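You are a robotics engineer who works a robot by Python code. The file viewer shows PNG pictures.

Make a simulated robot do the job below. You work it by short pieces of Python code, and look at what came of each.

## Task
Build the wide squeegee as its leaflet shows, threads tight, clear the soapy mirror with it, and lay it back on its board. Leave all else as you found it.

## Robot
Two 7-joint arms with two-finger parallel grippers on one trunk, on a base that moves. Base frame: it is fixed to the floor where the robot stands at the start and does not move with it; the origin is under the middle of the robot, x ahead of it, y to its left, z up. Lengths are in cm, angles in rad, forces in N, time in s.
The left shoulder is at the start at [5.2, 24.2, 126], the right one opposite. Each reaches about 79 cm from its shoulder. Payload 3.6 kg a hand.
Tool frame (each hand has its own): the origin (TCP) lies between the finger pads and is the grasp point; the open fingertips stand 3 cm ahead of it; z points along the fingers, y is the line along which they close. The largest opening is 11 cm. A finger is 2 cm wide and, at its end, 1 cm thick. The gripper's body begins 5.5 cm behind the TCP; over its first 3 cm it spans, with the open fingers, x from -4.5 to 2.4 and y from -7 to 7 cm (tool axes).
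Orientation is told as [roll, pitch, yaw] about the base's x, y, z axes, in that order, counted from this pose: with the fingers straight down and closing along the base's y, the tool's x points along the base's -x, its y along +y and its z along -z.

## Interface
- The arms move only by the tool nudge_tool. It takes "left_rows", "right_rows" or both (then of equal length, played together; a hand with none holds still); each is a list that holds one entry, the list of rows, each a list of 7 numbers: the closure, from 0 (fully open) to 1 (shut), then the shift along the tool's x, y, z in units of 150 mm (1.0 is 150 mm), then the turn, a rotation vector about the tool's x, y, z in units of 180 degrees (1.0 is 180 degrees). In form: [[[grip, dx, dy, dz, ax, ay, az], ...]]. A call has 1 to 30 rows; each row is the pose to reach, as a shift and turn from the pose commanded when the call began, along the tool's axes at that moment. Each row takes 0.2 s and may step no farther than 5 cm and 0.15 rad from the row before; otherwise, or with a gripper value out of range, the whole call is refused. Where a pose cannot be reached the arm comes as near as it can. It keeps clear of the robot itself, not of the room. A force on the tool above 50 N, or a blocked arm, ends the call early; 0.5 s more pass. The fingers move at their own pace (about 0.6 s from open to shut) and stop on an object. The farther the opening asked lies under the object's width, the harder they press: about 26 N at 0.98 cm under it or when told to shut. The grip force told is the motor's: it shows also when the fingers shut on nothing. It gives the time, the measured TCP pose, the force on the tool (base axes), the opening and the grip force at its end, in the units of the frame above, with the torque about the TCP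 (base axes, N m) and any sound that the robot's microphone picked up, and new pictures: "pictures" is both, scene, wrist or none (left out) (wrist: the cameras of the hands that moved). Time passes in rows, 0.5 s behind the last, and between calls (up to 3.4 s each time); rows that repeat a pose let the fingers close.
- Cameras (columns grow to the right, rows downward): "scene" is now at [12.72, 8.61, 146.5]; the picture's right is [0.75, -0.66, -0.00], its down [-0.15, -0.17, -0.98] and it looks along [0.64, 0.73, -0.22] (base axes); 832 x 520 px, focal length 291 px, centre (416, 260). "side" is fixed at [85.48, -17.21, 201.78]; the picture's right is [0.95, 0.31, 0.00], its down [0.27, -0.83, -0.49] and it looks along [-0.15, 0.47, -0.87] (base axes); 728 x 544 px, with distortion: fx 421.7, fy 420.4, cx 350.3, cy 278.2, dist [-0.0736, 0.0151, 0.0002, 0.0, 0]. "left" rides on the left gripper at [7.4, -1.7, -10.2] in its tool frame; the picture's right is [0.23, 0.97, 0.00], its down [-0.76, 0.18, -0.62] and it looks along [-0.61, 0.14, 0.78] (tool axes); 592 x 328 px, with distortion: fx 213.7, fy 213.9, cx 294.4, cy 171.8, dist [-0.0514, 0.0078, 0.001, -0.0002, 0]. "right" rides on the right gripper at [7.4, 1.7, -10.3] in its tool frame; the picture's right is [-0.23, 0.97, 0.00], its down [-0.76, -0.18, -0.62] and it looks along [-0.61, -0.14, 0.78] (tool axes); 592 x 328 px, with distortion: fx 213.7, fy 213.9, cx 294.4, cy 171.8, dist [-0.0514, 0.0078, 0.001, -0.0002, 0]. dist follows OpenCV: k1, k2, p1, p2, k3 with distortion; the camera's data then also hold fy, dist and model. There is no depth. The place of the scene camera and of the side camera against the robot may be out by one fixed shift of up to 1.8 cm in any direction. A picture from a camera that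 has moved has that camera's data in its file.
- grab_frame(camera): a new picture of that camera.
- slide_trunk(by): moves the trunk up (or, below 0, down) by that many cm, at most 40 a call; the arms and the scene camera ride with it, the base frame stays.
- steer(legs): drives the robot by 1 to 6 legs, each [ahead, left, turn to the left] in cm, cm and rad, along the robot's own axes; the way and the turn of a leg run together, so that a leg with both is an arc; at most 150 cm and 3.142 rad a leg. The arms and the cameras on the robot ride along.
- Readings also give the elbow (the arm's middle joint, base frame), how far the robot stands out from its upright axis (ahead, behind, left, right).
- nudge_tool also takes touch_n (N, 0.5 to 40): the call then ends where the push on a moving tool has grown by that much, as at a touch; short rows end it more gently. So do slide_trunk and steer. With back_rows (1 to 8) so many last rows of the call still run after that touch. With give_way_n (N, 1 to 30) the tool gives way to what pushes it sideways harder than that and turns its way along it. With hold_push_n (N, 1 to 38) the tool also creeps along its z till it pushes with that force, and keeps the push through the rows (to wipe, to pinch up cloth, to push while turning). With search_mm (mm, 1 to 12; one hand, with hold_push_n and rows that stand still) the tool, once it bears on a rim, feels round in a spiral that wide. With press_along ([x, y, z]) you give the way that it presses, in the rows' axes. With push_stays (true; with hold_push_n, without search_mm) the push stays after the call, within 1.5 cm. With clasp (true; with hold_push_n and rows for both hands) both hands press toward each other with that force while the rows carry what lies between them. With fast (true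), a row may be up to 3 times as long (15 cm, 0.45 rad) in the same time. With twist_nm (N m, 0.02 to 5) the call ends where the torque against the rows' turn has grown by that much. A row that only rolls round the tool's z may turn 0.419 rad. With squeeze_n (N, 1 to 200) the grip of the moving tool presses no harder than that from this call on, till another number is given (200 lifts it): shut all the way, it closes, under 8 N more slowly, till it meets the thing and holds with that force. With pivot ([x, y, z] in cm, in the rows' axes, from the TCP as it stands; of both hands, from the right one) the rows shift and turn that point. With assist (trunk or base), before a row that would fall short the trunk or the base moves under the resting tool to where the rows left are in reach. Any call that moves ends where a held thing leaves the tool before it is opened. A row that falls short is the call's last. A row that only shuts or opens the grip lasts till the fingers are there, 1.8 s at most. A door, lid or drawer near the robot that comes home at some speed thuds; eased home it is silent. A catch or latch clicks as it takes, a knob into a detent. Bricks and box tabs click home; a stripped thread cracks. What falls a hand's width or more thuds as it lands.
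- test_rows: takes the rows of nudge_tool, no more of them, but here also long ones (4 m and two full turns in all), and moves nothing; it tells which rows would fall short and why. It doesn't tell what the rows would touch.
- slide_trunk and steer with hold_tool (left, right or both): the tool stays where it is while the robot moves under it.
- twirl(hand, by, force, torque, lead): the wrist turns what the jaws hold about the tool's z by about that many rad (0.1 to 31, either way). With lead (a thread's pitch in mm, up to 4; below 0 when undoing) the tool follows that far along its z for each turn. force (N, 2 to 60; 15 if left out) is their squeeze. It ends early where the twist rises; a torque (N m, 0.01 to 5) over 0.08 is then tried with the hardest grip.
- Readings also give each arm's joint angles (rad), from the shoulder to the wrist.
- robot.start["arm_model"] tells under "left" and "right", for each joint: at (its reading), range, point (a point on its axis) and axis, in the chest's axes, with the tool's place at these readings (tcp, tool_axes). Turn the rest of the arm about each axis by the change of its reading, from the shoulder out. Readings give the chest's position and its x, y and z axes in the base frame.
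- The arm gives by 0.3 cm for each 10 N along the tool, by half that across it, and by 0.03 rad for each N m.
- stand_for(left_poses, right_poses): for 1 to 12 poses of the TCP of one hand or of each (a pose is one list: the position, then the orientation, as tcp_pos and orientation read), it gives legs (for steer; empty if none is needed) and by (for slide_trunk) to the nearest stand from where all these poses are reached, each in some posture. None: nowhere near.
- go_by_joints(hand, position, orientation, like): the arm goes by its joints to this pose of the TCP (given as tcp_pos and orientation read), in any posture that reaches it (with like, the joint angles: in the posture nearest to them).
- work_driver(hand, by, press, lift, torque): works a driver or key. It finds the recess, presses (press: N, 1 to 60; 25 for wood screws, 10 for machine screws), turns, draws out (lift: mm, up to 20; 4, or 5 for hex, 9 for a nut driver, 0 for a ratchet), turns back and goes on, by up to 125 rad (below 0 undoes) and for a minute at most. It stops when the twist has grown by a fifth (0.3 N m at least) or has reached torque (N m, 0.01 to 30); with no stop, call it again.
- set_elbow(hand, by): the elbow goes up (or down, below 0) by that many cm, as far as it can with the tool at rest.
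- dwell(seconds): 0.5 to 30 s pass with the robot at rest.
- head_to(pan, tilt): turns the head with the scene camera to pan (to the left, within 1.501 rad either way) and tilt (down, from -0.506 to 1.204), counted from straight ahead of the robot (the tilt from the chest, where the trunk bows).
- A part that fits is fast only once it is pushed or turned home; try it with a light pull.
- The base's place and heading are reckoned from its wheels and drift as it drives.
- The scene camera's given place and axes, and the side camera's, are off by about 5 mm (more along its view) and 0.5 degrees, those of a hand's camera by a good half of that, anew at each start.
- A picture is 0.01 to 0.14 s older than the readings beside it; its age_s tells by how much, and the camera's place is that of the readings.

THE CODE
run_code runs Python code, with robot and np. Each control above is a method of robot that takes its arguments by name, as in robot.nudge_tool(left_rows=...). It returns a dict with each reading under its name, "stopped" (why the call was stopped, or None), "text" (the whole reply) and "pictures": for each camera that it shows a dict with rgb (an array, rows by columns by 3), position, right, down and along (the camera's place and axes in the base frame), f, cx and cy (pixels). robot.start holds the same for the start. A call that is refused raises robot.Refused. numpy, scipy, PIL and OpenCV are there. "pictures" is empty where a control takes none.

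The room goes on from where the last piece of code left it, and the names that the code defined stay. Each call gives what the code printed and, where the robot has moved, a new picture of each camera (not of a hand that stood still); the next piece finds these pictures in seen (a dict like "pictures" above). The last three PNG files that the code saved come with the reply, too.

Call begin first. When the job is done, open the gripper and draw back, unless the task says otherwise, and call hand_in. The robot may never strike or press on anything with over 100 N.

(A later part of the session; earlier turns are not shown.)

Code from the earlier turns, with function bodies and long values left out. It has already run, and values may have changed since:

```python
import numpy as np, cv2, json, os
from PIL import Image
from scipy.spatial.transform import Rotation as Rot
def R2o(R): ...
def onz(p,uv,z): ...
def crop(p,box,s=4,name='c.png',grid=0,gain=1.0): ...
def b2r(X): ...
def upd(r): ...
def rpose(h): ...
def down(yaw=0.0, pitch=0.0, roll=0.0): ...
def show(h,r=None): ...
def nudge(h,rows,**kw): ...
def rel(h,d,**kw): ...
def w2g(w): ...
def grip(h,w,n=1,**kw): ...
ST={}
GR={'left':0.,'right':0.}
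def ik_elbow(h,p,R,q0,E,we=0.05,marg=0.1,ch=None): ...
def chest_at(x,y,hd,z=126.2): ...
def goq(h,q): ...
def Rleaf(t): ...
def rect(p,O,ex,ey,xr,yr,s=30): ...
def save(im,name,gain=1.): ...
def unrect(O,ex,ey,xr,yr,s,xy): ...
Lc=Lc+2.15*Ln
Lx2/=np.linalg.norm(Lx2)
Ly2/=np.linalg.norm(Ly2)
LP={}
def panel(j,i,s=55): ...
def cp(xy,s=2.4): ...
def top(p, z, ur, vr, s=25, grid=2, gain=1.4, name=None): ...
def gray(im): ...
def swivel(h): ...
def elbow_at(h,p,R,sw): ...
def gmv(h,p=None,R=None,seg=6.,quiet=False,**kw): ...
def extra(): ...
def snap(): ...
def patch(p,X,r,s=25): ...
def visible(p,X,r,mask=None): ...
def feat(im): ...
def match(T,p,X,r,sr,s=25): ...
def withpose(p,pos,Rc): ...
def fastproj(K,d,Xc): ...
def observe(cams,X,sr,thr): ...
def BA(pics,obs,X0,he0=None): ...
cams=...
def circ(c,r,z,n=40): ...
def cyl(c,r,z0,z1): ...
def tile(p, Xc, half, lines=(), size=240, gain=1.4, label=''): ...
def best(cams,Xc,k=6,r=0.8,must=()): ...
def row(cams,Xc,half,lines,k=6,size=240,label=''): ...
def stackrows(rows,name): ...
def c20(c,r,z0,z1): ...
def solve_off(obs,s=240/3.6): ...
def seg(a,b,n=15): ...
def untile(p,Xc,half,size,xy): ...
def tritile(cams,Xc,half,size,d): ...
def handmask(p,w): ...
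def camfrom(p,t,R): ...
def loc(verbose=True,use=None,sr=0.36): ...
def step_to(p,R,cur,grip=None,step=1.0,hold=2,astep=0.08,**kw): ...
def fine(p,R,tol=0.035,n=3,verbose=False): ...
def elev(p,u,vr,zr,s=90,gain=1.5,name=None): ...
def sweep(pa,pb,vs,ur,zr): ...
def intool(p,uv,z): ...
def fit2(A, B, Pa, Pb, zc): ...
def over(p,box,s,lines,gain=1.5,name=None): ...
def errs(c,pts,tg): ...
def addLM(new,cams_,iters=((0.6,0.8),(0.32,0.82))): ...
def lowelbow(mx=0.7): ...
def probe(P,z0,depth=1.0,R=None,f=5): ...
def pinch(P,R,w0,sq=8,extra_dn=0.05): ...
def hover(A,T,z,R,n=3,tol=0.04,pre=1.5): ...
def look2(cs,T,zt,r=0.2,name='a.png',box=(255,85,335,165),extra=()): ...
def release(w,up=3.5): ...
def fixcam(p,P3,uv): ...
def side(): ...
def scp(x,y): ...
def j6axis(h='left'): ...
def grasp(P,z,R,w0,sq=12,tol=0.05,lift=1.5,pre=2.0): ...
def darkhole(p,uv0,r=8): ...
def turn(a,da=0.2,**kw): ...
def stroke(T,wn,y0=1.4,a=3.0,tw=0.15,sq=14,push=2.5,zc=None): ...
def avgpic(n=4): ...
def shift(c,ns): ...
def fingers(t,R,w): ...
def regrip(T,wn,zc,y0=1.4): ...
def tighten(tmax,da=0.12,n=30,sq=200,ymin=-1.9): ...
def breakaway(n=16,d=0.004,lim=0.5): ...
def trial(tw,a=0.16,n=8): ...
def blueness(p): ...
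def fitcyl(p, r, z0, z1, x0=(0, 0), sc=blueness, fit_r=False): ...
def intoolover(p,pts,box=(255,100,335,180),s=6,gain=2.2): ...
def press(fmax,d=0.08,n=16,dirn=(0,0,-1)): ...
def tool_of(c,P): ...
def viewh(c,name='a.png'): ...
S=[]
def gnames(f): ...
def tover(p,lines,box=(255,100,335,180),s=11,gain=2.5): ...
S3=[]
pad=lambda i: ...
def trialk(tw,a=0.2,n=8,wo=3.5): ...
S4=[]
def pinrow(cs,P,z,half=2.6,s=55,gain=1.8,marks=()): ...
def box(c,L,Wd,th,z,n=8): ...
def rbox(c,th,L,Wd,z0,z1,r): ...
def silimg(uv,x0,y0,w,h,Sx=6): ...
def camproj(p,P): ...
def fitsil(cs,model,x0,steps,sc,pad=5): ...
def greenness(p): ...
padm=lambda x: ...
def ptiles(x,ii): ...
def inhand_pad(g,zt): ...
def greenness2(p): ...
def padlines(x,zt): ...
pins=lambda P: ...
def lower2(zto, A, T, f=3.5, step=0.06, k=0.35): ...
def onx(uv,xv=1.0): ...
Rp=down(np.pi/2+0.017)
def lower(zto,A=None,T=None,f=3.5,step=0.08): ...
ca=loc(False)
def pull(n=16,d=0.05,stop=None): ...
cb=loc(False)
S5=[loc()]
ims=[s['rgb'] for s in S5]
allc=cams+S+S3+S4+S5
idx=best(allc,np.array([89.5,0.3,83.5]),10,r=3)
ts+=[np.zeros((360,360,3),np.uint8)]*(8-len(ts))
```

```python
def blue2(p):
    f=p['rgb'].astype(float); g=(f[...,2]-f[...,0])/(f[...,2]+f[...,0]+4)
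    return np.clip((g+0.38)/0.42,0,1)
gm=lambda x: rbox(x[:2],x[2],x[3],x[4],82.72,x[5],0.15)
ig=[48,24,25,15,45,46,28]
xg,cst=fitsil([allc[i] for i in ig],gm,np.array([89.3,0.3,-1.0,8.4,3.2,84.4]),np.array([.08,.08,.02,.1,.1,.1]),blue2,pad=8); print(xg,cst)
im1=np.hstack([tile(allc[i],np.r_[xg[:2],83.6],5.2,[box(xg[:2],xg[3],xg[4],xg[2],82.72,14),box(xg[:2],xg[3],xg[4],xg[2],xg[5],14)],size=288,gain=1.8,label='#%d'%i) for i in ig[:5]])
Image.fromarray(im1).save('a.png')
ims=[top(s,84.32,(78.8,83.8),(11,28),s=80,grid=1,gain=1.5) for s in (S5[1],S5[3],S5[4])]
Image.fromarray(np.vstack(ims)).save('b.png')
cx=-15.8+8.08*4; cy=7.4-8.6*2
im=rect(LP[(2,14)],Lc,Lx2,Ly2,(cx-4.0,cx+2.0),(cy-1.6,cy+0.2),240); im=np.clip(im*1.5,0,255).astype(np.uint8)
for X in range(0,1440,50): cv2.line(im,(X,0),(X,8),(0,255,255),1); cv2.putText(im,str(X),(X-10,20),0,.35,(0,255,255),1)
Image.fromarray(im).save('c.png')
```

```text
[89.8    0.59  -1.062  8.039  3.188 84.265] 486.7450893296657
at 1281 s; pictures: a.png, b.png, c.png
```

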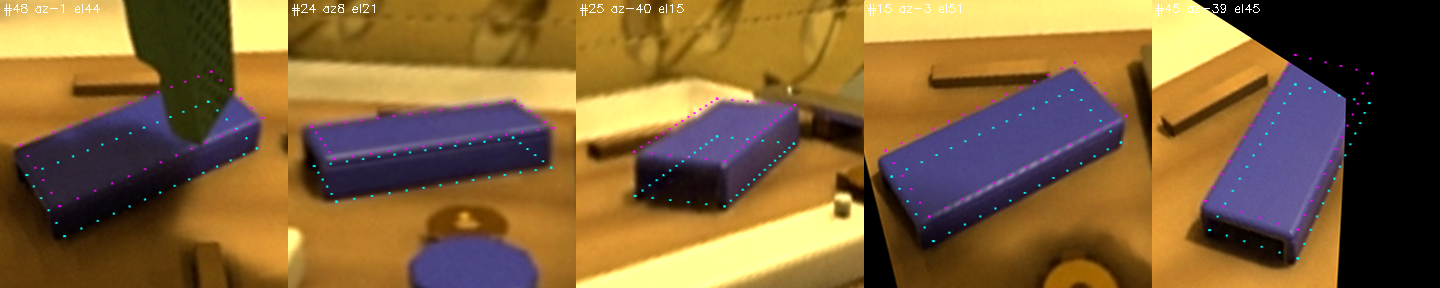

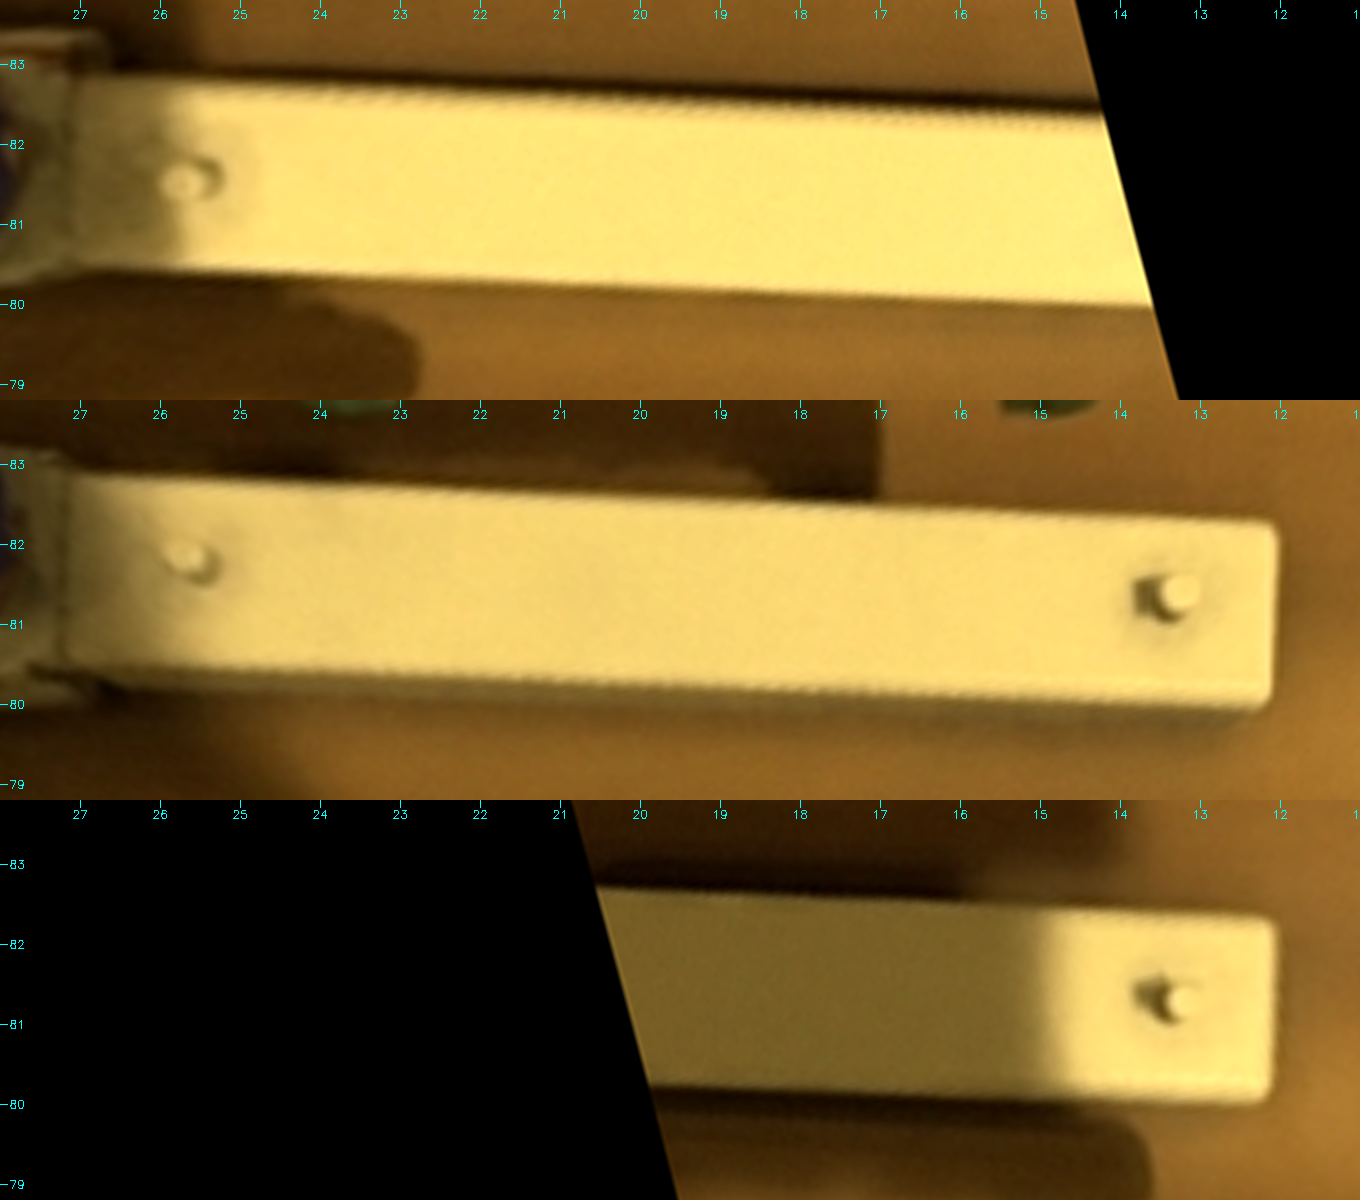

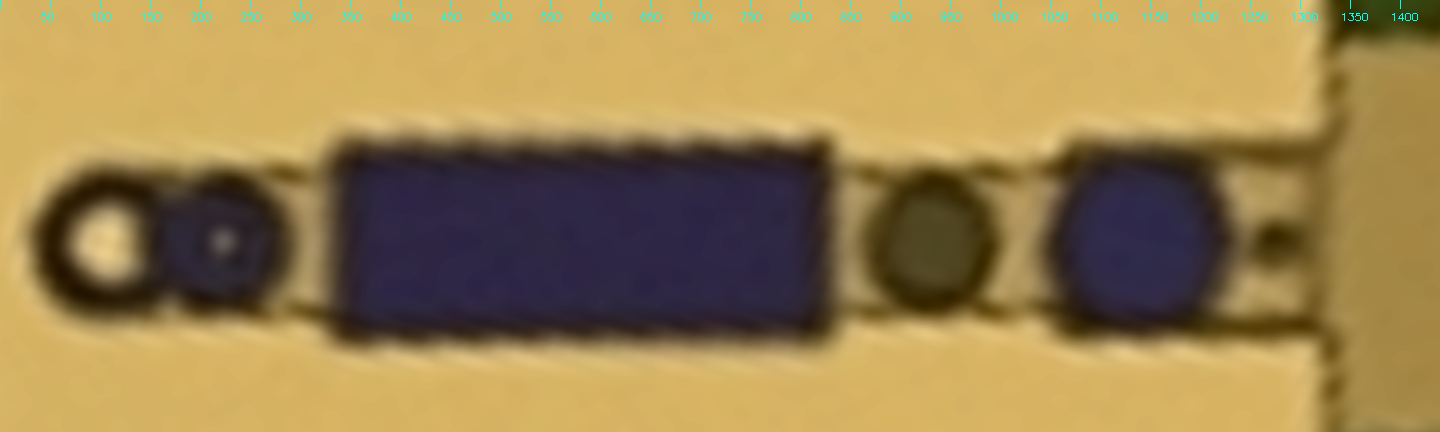

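```python
Rg=down(xg[2],-0.35); tipG=np.r_[xg[:2],83.3]; PG=tipG-3.15*Rg[:,2]; print(PG, PG-19*Rg[:,2])
gmv('left',PG-4.0*Rg[:,2],Rg,grip=w2g(4.3),quiet=True,step=1.0,touch_n=5); lowelbow(); show('left')
c=loc()
gm1=lambda x: rbox(x[:2],x[2],8.03,3.19,82.72,84.27,0.15)
x1,cst=fitsil([c],gm1,xg[:3].copy(),np.array([.08,.08,.02]),blue2,pad=8); print(x1,cst)
Image.fromarray(over(c,(235,40,365,180),7,[box(x1[:2],8.03,3.19,x1[2],82.72,14),box(x1[:2],8.03,3.19,x1[2],84.27,14)]+fingers(PG,Rg,4.3),gain=2)).save('a.png')
```

```text
[89.274  1.534 86.259] [ 86.099   7.223 104.107]
t=1284.4 left room p=[88.783  2.952 89.91 ] o=[-0.005 -0.352 -1.063] F=[ 0.711 -0.764  0.   ] M=[-0.012  0.019  0.   ] w=4.34 gf=0.0 elbow=[ 58.655  19.005 104.86 ] q=[0.335, 0.339, 0.079, 1.459, 1.087, -1.803, -0.08] stopped=None
loc (reading only) [88.783  2.952 89.91 ] [-0.005 -0.352 -1.063]
[89.952  0.255 -1.082] 76.31287486929827
at 1284 s; pictures: scene, left, side, a.png
```

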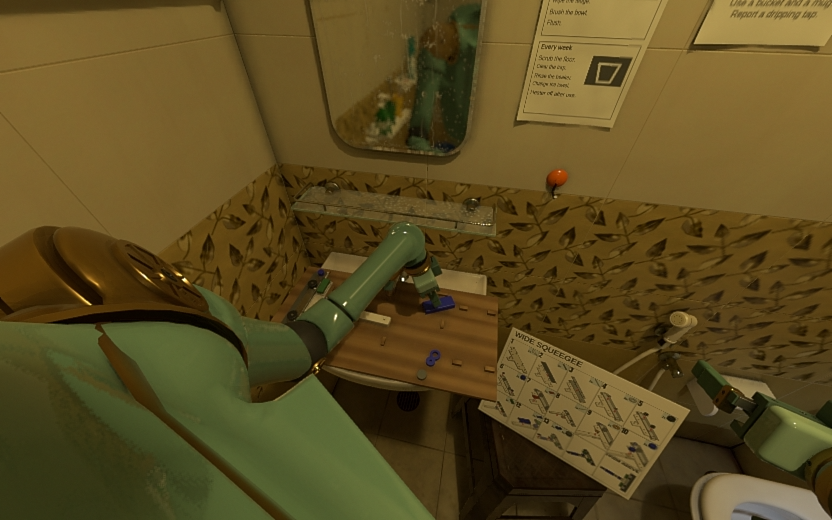

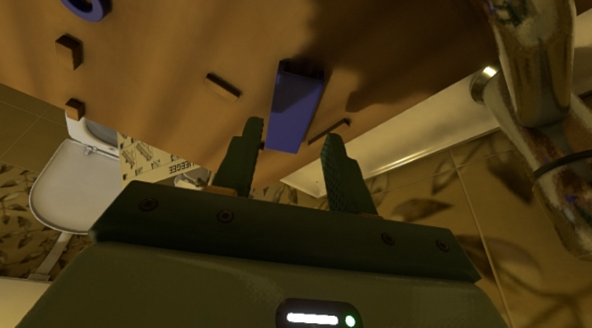

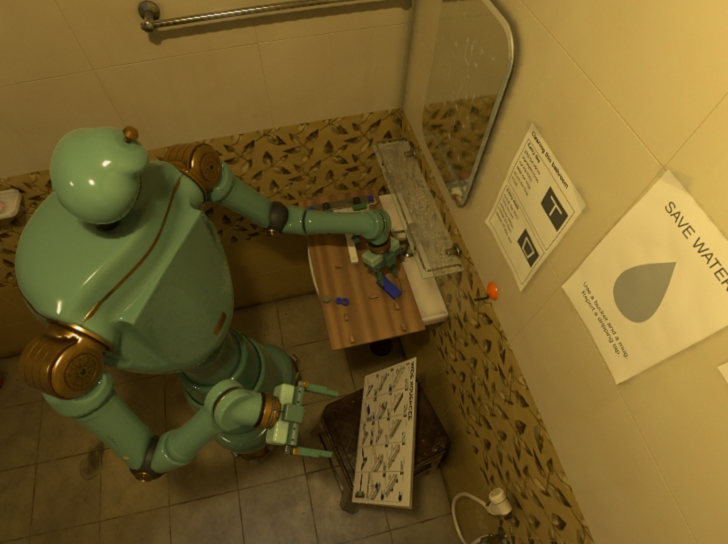

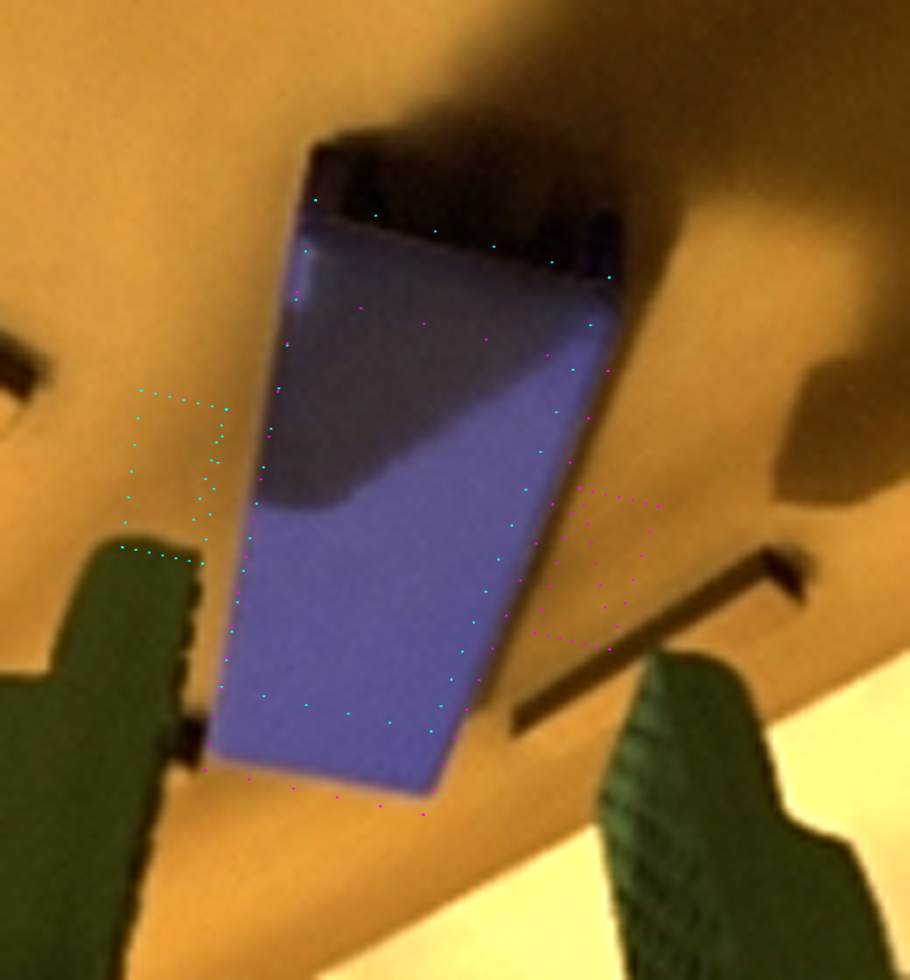

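```python
cr=[onz(c,(279.2,60.6),82.72),onz(c,(323.1,70.2),82.72),onz(c,(264.5,147.4),84.2),onz(c,(295.9,153.4),84.2)]
cr=np.array(cr); print(cr); m=cr.mean(0); d=(cr[2]+cr[3]-cr[0]-cr[1])/2; print(m,np.hypot(*d[:2]),np.arctan2(d[1],d[0]))
thg=np.arctan2(d[1],d[0]); Rg=down(thg,-0.35); tipG=np.r_[m[:2],83.3]; PG=tipG-3.15*Rg[:,2]
c=loc(False); step_to(PG-1.8*Rg[:,2],Rg,c['tcp'],step=0.4,touch_n=4); show('left')
if not ST['stopped']:
    c=loc(False); step_to(PG,Rg,c['tcp'],step=0.25,touch_n=4); show('left')
g0=loc()
if not ST['stopped']:
    grip('left',0,squeeze_n=24); g1=loc()
    rel('left',(0,0,1.2),step=0.25,touch_n=5); g2=loc()
    Image.fromarray(np.hstack([crop(g,(245,65,345,195),4.7,None,grid=10,gain=2.6) for g in (g0,g1,g2)])).save('a.png')
```

```text
[[86.289  3.481 82.72 ]
 [89.024  5.122 82.72 ]
 [90.334 -3.782 84.2  ]
 [93.1   -2.23  84.2  ]]
[89.687  0.648 83.46 ] 8.359542469382111 -1.0635731914810103
t=1286.2 left room p=[88.797  2.086 88.01 ] o=[-0.003 -0.35  -1.063] F=[-0.03  -0.446 -0.1  ] M=[-0.015 -0.026 -0.01 ] w=4.34 gf=0.0 elbow=[ 58.756  18.703 104.64 ] q=[0.34, 0.323, 0.056, 1.4, 1.037, -1.721, -0.124] stopped=None
t=1288.4 left room p=[89.078  1.597 86.07 ] o=[ 0.005 -0.352 -1.064] F=[ 0.015  0.223 -0.8  ] M=[-0.022  0.001  0.03 ] w=4.34 gf=0.0 elbow=[ 59.121  18.396 104.51 ] q=[0.356, 0.314, 0.035, 1.323, 0.99, -1.63, -0.18] stopped=None
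loc (reading only) [89.078  1.597 86.07 ] [ 0.005 -0.352 -1.064]
t=1289.2 left room p=[89.072  1.566 86.09 ] o=[ 0.005 -0.355 -1.067] F=[-0.063  1.08   1.5  ] M=[-0.001 -0.022  0.02 ] w=3.23 gf=26.2 elbow=[ 59.121  18.396 104.51 ] q=[0.356, 0.314, 0.035, 1.323, 0.991, -1.63, -0.18] stopped=None
loc (reading only) [89.072  1.566 86.09 ] [ 0.005 -0.355 -1.067]
t=1290.7 left room p=[89.081  1.642 87.5  ] o=[ 0.005 -0.355 -1.067] F=[-0.288 -0.295 -0.5  ] M=[ 0.023 -0.06  -0.04 ] w=3.23 gf=26.3 elbow=[ 59.268  18.252 104.68 ] q=[0.356, 0.319, 0.038, 1.361, 1.011, -1.677, -0.145] stopped=None
loc (reading only) [89.081  1.642 87.5  ] [ 0.005 -0.355 -1.067]
at 1291 s; pictures: scene, left, side, a.png
```

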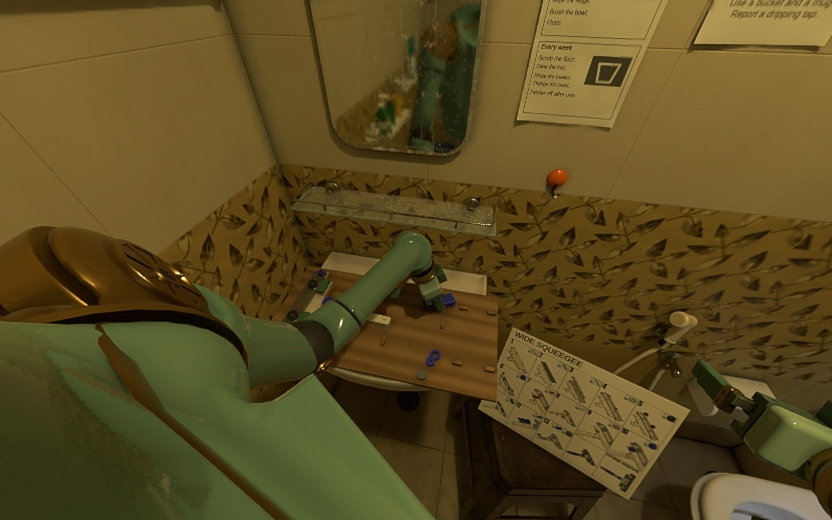

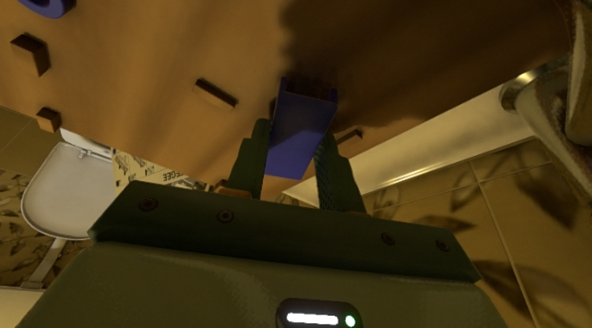

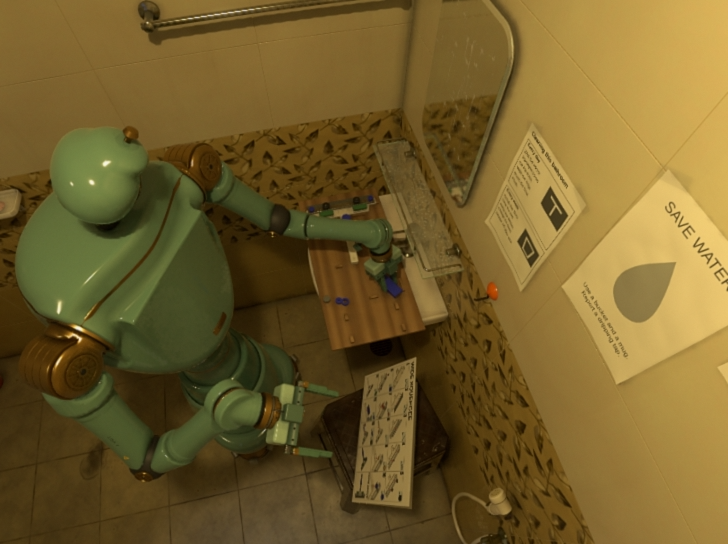

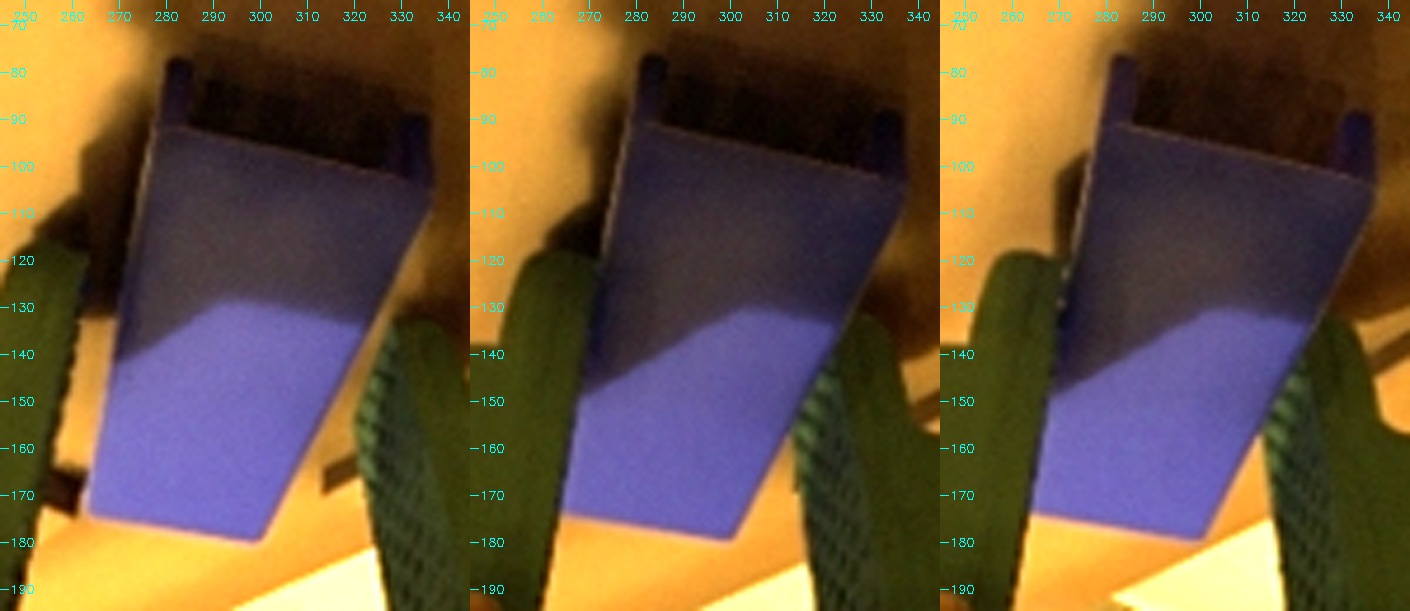

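```python
cr=np.array([onz(g1,(280.3,76.0),82.72),onz(g1,(336.5,88.3),82.72),onz(g1,(263.0,173.3),84.22),onz(g1,(300.3,179.6),84.22)]); m=cr.mean(0); d=(cr[2]+cr[3]-cr[0]-cr[1])/2
print(cr,m,np.hypot(*d[:2]),np.arctan2(d[1],d[0]),np.linalg.norm(cr[0]-cr[1]),np.linalg.norm(cr[2]-cr[3]))
t1,R1=g1['tcp']; A=R1.T@(np.r_[m[:2],82.72]-t1); print(A)
thg1=np.arctan2(d[1],d[0]); thH=-np.pi/2-0.032
Rg2=Rot.from_rotvec([0,0,thH-thg1]).as_matrix()@R1; print(R2o(Rg2))
TG=np.array([81.43,19.53])
rel('left',(-1,0,2.2),step=0.8,quiet=True,touch_n=5)
gmv('left',(81.5,6,90.5),Rg2,quiet=True,step=1.2,touch_n=6); lowelbow()
gmv('left',(81.45,20.5,90),Rg2,quiet=True,step=1.2,touch_n=6); lowelbow()
c0=loc()
c1,c=hover(A,TG,t1[2]+1.6+0.45,Rg2,pre=1.0); show('left')
FP=np.array([81.62,25.45]); EP=np.array([81.24,13.45])
hl=[box((FP+EP)/2,15,2.4,thH,84.32,30),circ(FP,0.22,84.32,13),circ(FP,0.22,84.85,13)]
Image.fromarray(np.hstack([over(q,(255,15,365,195),6,hl,gain=1.8) for q in (c0,c)])).save('a.png')
```

```text
[[86.136  3.547 82.72 ]
 [88.919  5.167 82.72 ]
 [90.139 -3.628 84.22 ]
 [92.923 -2.084 84.22 ]] [89.529  0.751 83.47 ] 8.250071502688309 -1.064051918180276 3.220327477877964 3.183484050540267
[ 0.295 -0.011  3.485]
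[ 0.005 -0.355 -1.606]
loc (reading only) [81.474 20.505 90.04 ] [ 0.002 -0.354 -1.605]
hover [81.525 20.533 88.18 ] [ 0.005 -0.362 -1.607] err [-0.067 -0.045]
t=1307.2 left room p=[81.525 20.533 88.18 ] o=[ 0.005 -0.362 -1.607] F=[-0.137 -0.036 -0.6  ] M=[-0.005 -0.009  0.01 ] w=3.23 gf=26.1 elbow=[ 53.448  22.462 102.82 ] q=[0.131, 0.286, 0.674, 1.536, 1.382, -2.297, -0.834] stopped=None
at 1307 s; pictures: scene, left, side, a.png
```

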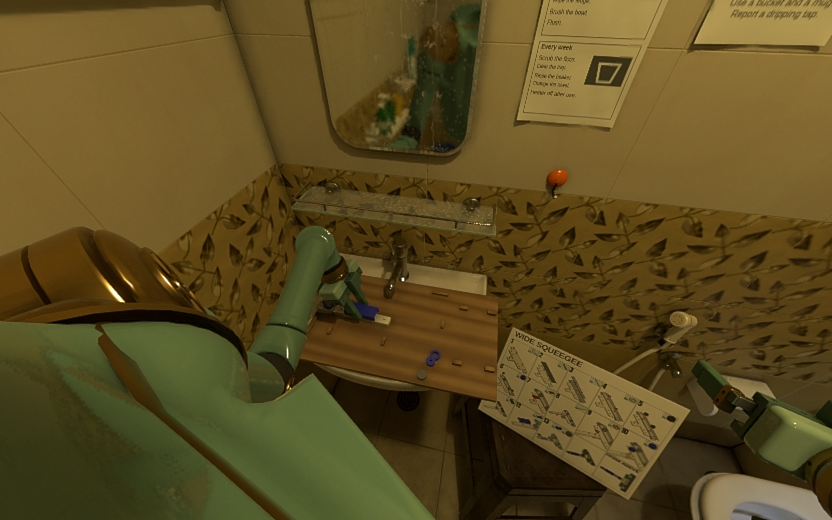

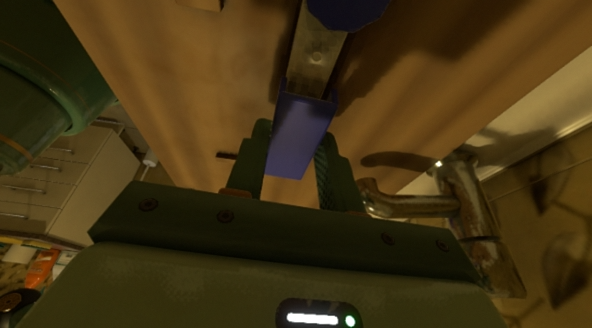

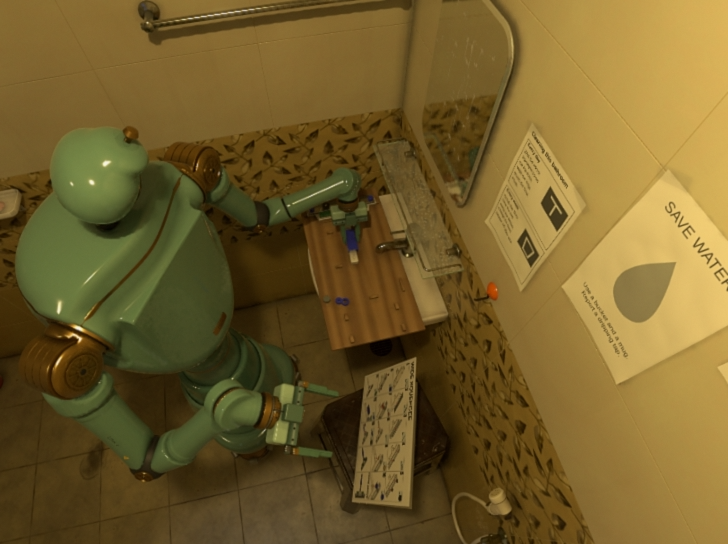

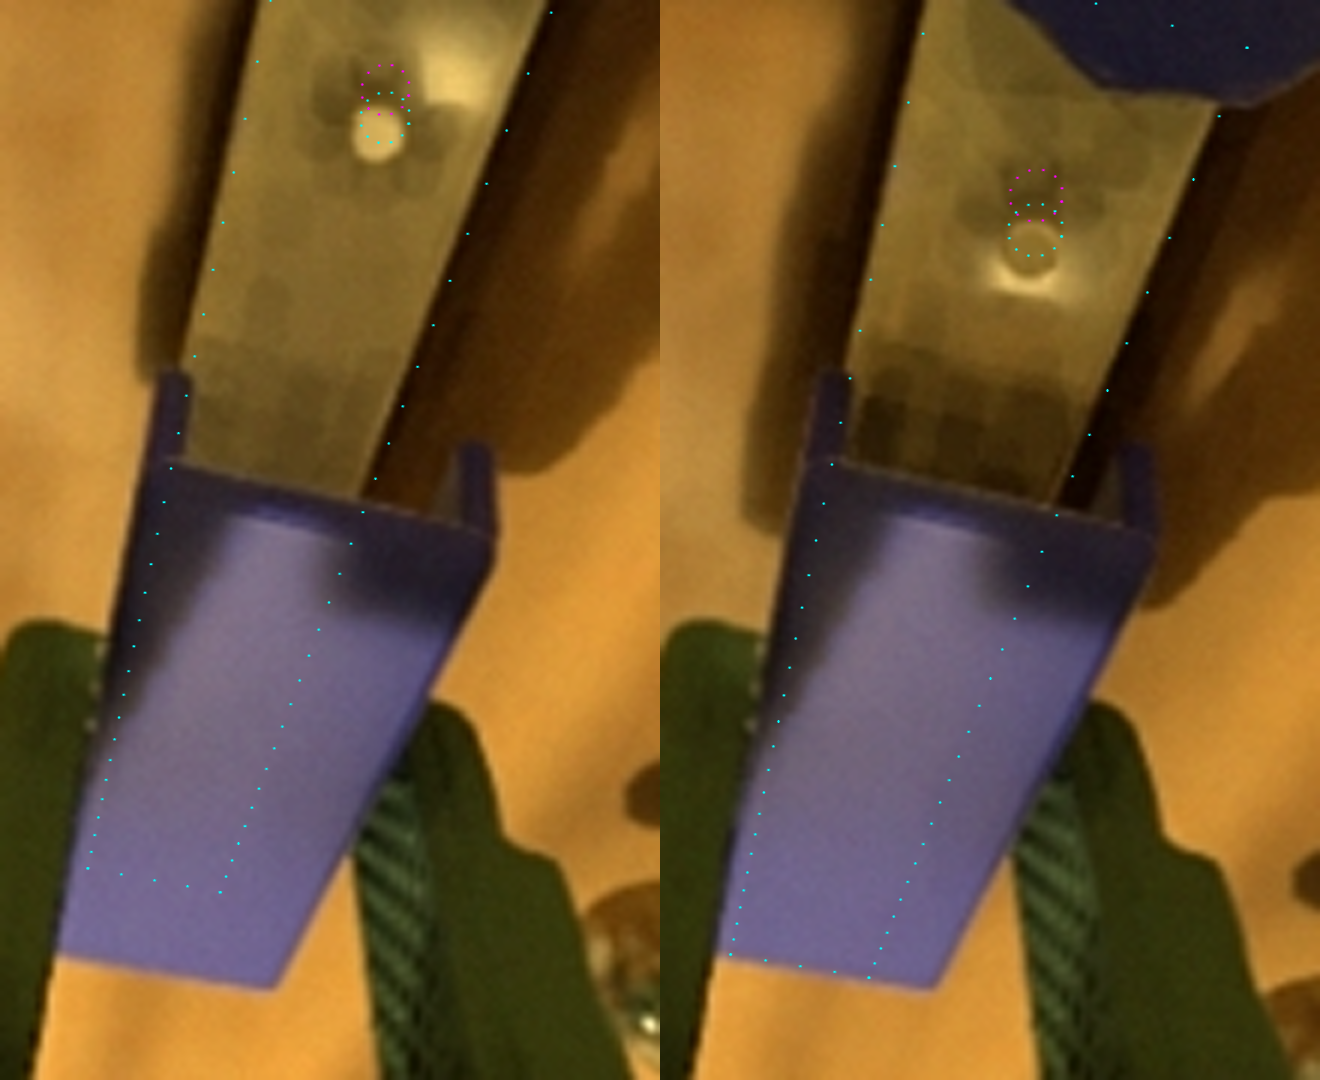

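```python
print(onz(c,(255+(1030-660)/6-.5,15+250/6-.5),84.85), onz(c0,(255+378/6-.5,15+134/6-.5),84.85))
TG=np.array([81.39,19.39])
c2,st=lower2(87.75,A,TG,k=0.55)
if not st: c3,st=lower2(87.2,A,TG,f=4)
else: c3=c2
Image.fromarray(np.hstack([over(q,(255,25,365,135),6,hl,gain=2.2) for q in (c2,c3)])).save('a.png')
```

```text
[81.625 25.277 84.85 ] [81.601 25.299 84.85 ]
lower [81.452 20.31  87.75 ] F [-0.137 -0.036  0.7  ]  [-0.011  0.078] 
   err [-0.034  0.038]
lower [81.387 20.475 87.18 ] F [-0.526 -0.503 -0.1  ]  [ 0.05  -0.147] 
   err [ 0.033 -0.127]
at 1312 s; pictures: scene, left, side, a.png
```

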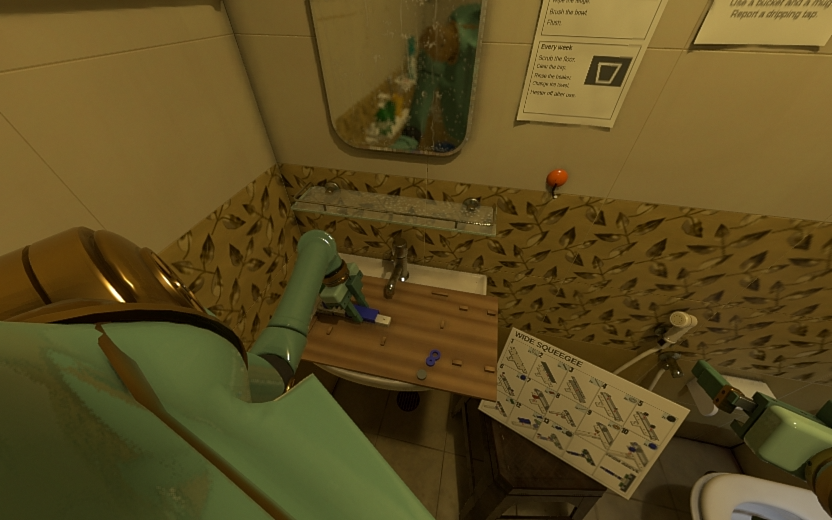

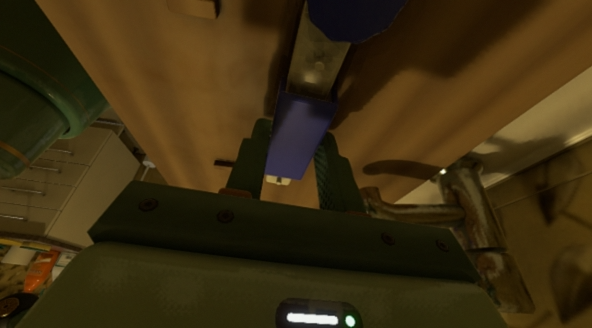

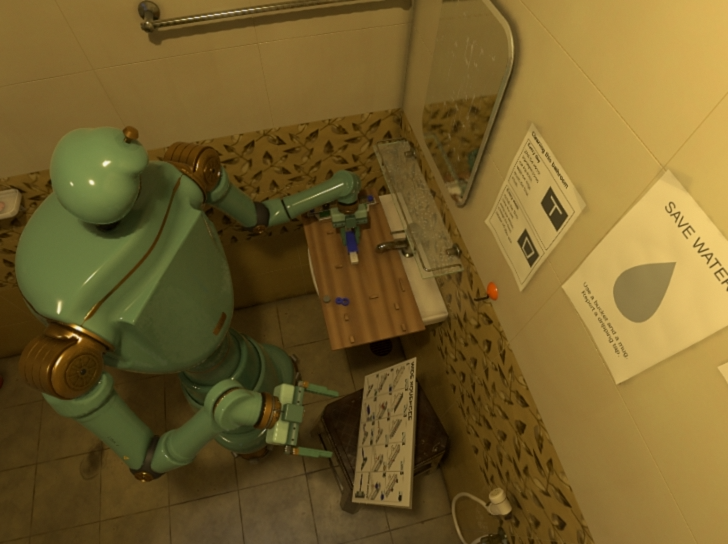

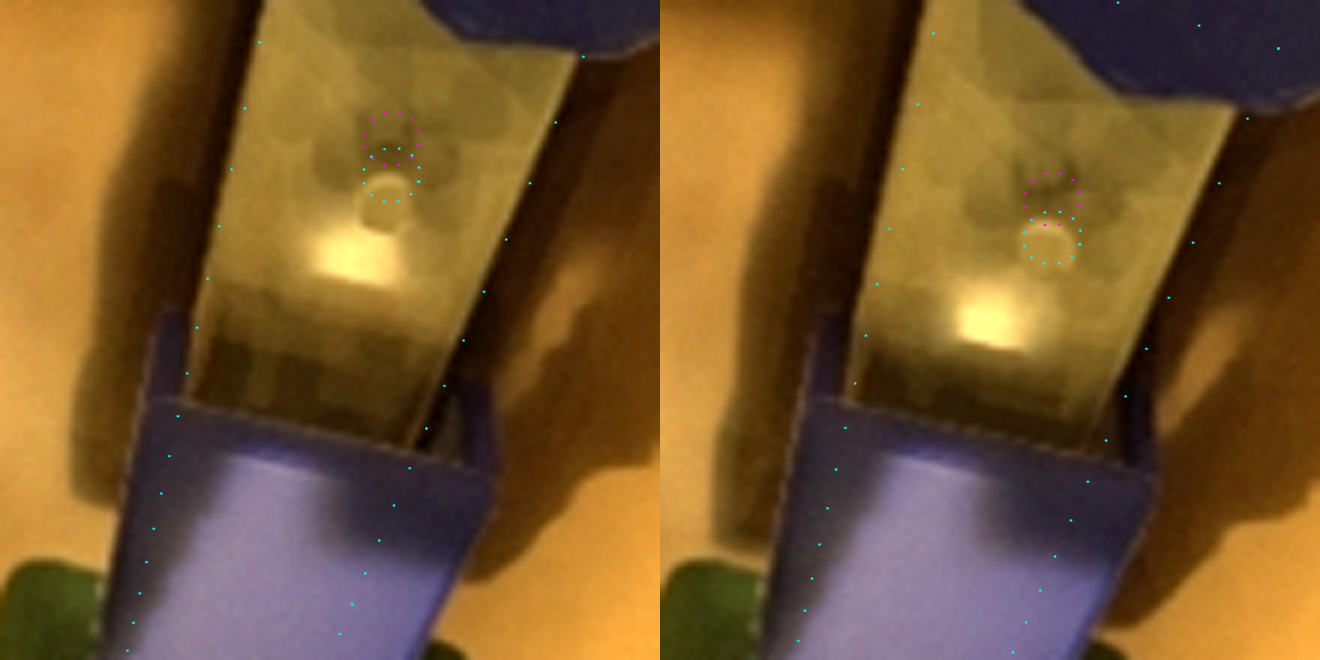

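```python
c3,st=lower(86.3,None,None,f=4,step=0.06)
c=press(14,d=0.08,n=14); show('left'); t,Rm=c['tcp']; print(t+Rm@A)
Image.fromarray(over(c,(245,25,365,200),6,hl,gain=2.2)).save('a.png')
```

```text
lower [81.425 20.383 86.68 ] F [-1.059 -0.423  2.2  ] stopped  the commanded pose now lies on the row's line, as far along as the tool got
   SOUND: heard: snap | stopped in row 13 (left ha
[(86.68, 1.1), (86.68, 5.3), (86.67, 6.4), (86.67, 10.0), (86.67, 12.3), (86.67, 14.6)]
t=1319.0 left room p=[81.391 20.403 86.67 ] o=[ 0.005 -0.358 -1.607] F=[-3.695 -0.965 14.6  ] M=[0.062 0.184 0.03 ] w=3.23 gf=25.7 elbow=[ 53.034  22.229 102.84 ] q=[0.127, 0.284, 0.663, 1.485, 1.323, -2.213, -0.908] stopped=None
[81.364 19.459 83.303]
at 1319 s; pictures: scene, left, side, a.png
```

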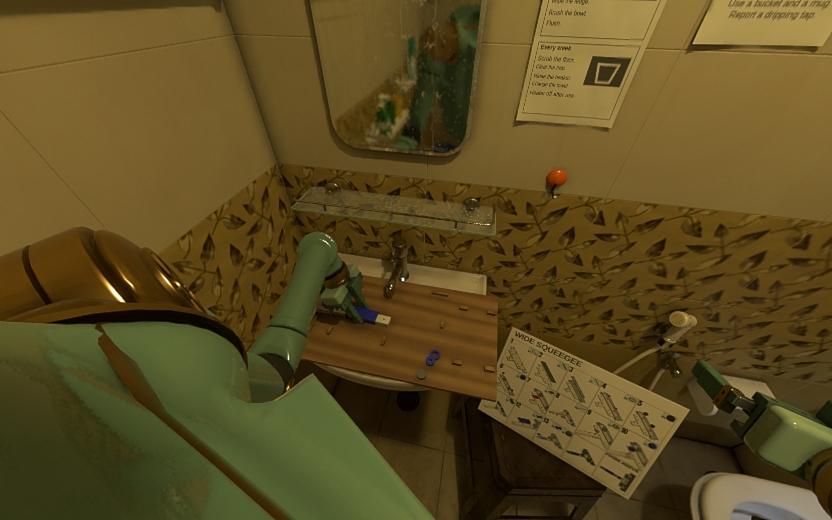

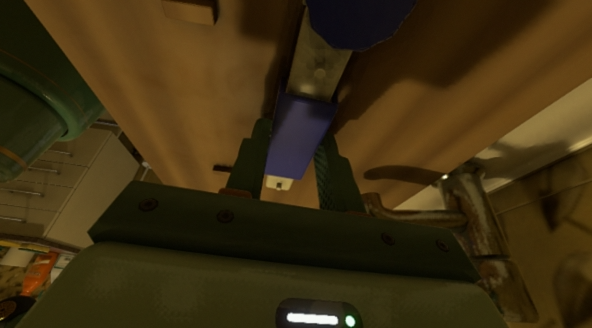

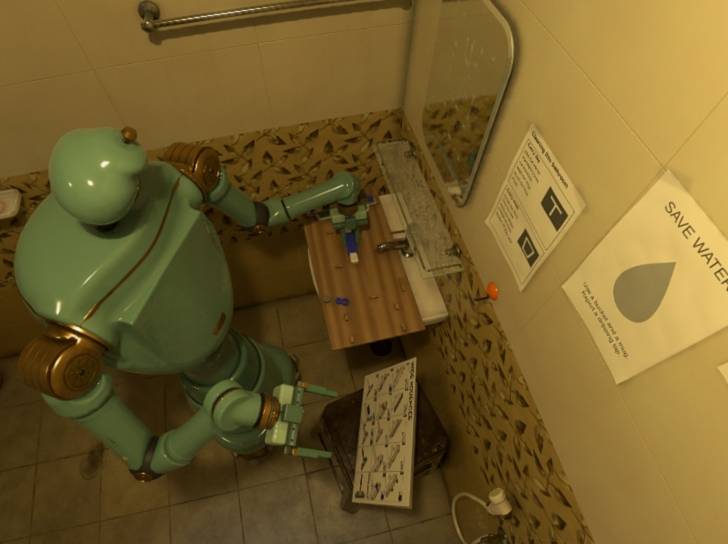

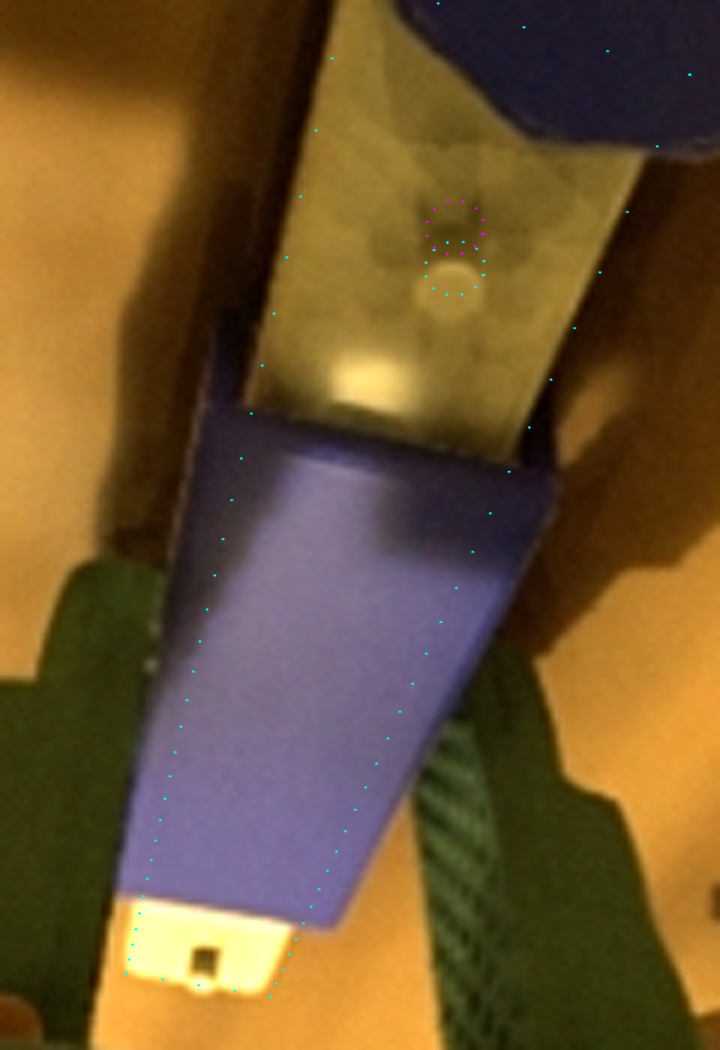

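```python
rel('left',(0,0,0.5),quiet=True); show('left')
release(4.2,up=4.5)
S6=[]
for p,yaw in [((81.5,21,91),-1.55),((83,20,91),0.0),((81.5,19,91),1.5),((81.5,10,91),-1.55),((76,3,90.5),0.0),((73,4,90.5),1.3),((72,-3,90.5),-1.3)]:
    gmv('left',p,down(yaw),grip=w2g(5),quiet=True); lowelbow(); S6.append(loc())
allc=cams+S+S3+S4+S5+S6
ims=[top(s,84.32,(78.8,83.8),(11,28),s=80,grid=1,gain=1.5) for s in (S6[0],S6[1],S6[3])]
Image.fromarray(np.vstack(ims)).save('a.png')
Ep=np.array([73.23,-0.45]); Er=np.array([75.1,-1.1]); Bp=np.array([69.5,1.15])
im=np.vstack([row(allc,(74.1,-0.8,83.3),3,[circ(Ep,1.1,83.58,21),circ(Er,1.2,83.58,21)],k=5,size=288,label='eye'),row(allc,(69.5,1.15,83.3),2,c20(Bp,1.1,82.72,83.7),k=5,size=288,label='btn')])
Image.fromarray(im).save('b.png')
```

```text
t=1319.5 left room p=[81.41  20.416 86.69 ] o=[ 0.005 -0.358 -1.605] F=[ 0.122 -0.187 -0.9  ] M=[0.063 0.009 0.   ] w=3.23 gf=25.6 elbow=[ 52.904  22.444 102.89 ] q=[0.124, 0.283, 0.663, 1.496, 1.33, -2.218, -0.899] stopped=None
loc (reading only) [81.616 21.164 91.1  ] [ 0.     0.    -1.549]
loc (reading only) [82.916 19.822 90.89 ] [0.001 0.001 0.001]
loc (reading only) [81.469 19.013 91.03 ] [-0.003  0.005  1.496]
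loc (reading only) [81.417 10.003 91.02 ] [ 0.    -0.001 -1.561]
loc (reading only) [76.024  2.975 90.53 ] [-0.004 -0.003  0.004]
loc (reading only) [72.924  4.073 90.5  ] [ 0.001 -0.005  1.306]
loc (reading only) [72.17  -3.088 90.51 ] [-0.003  0.003 -1.306]
at 1350 s; pictures: scene, left, side, a.png, b.png
```

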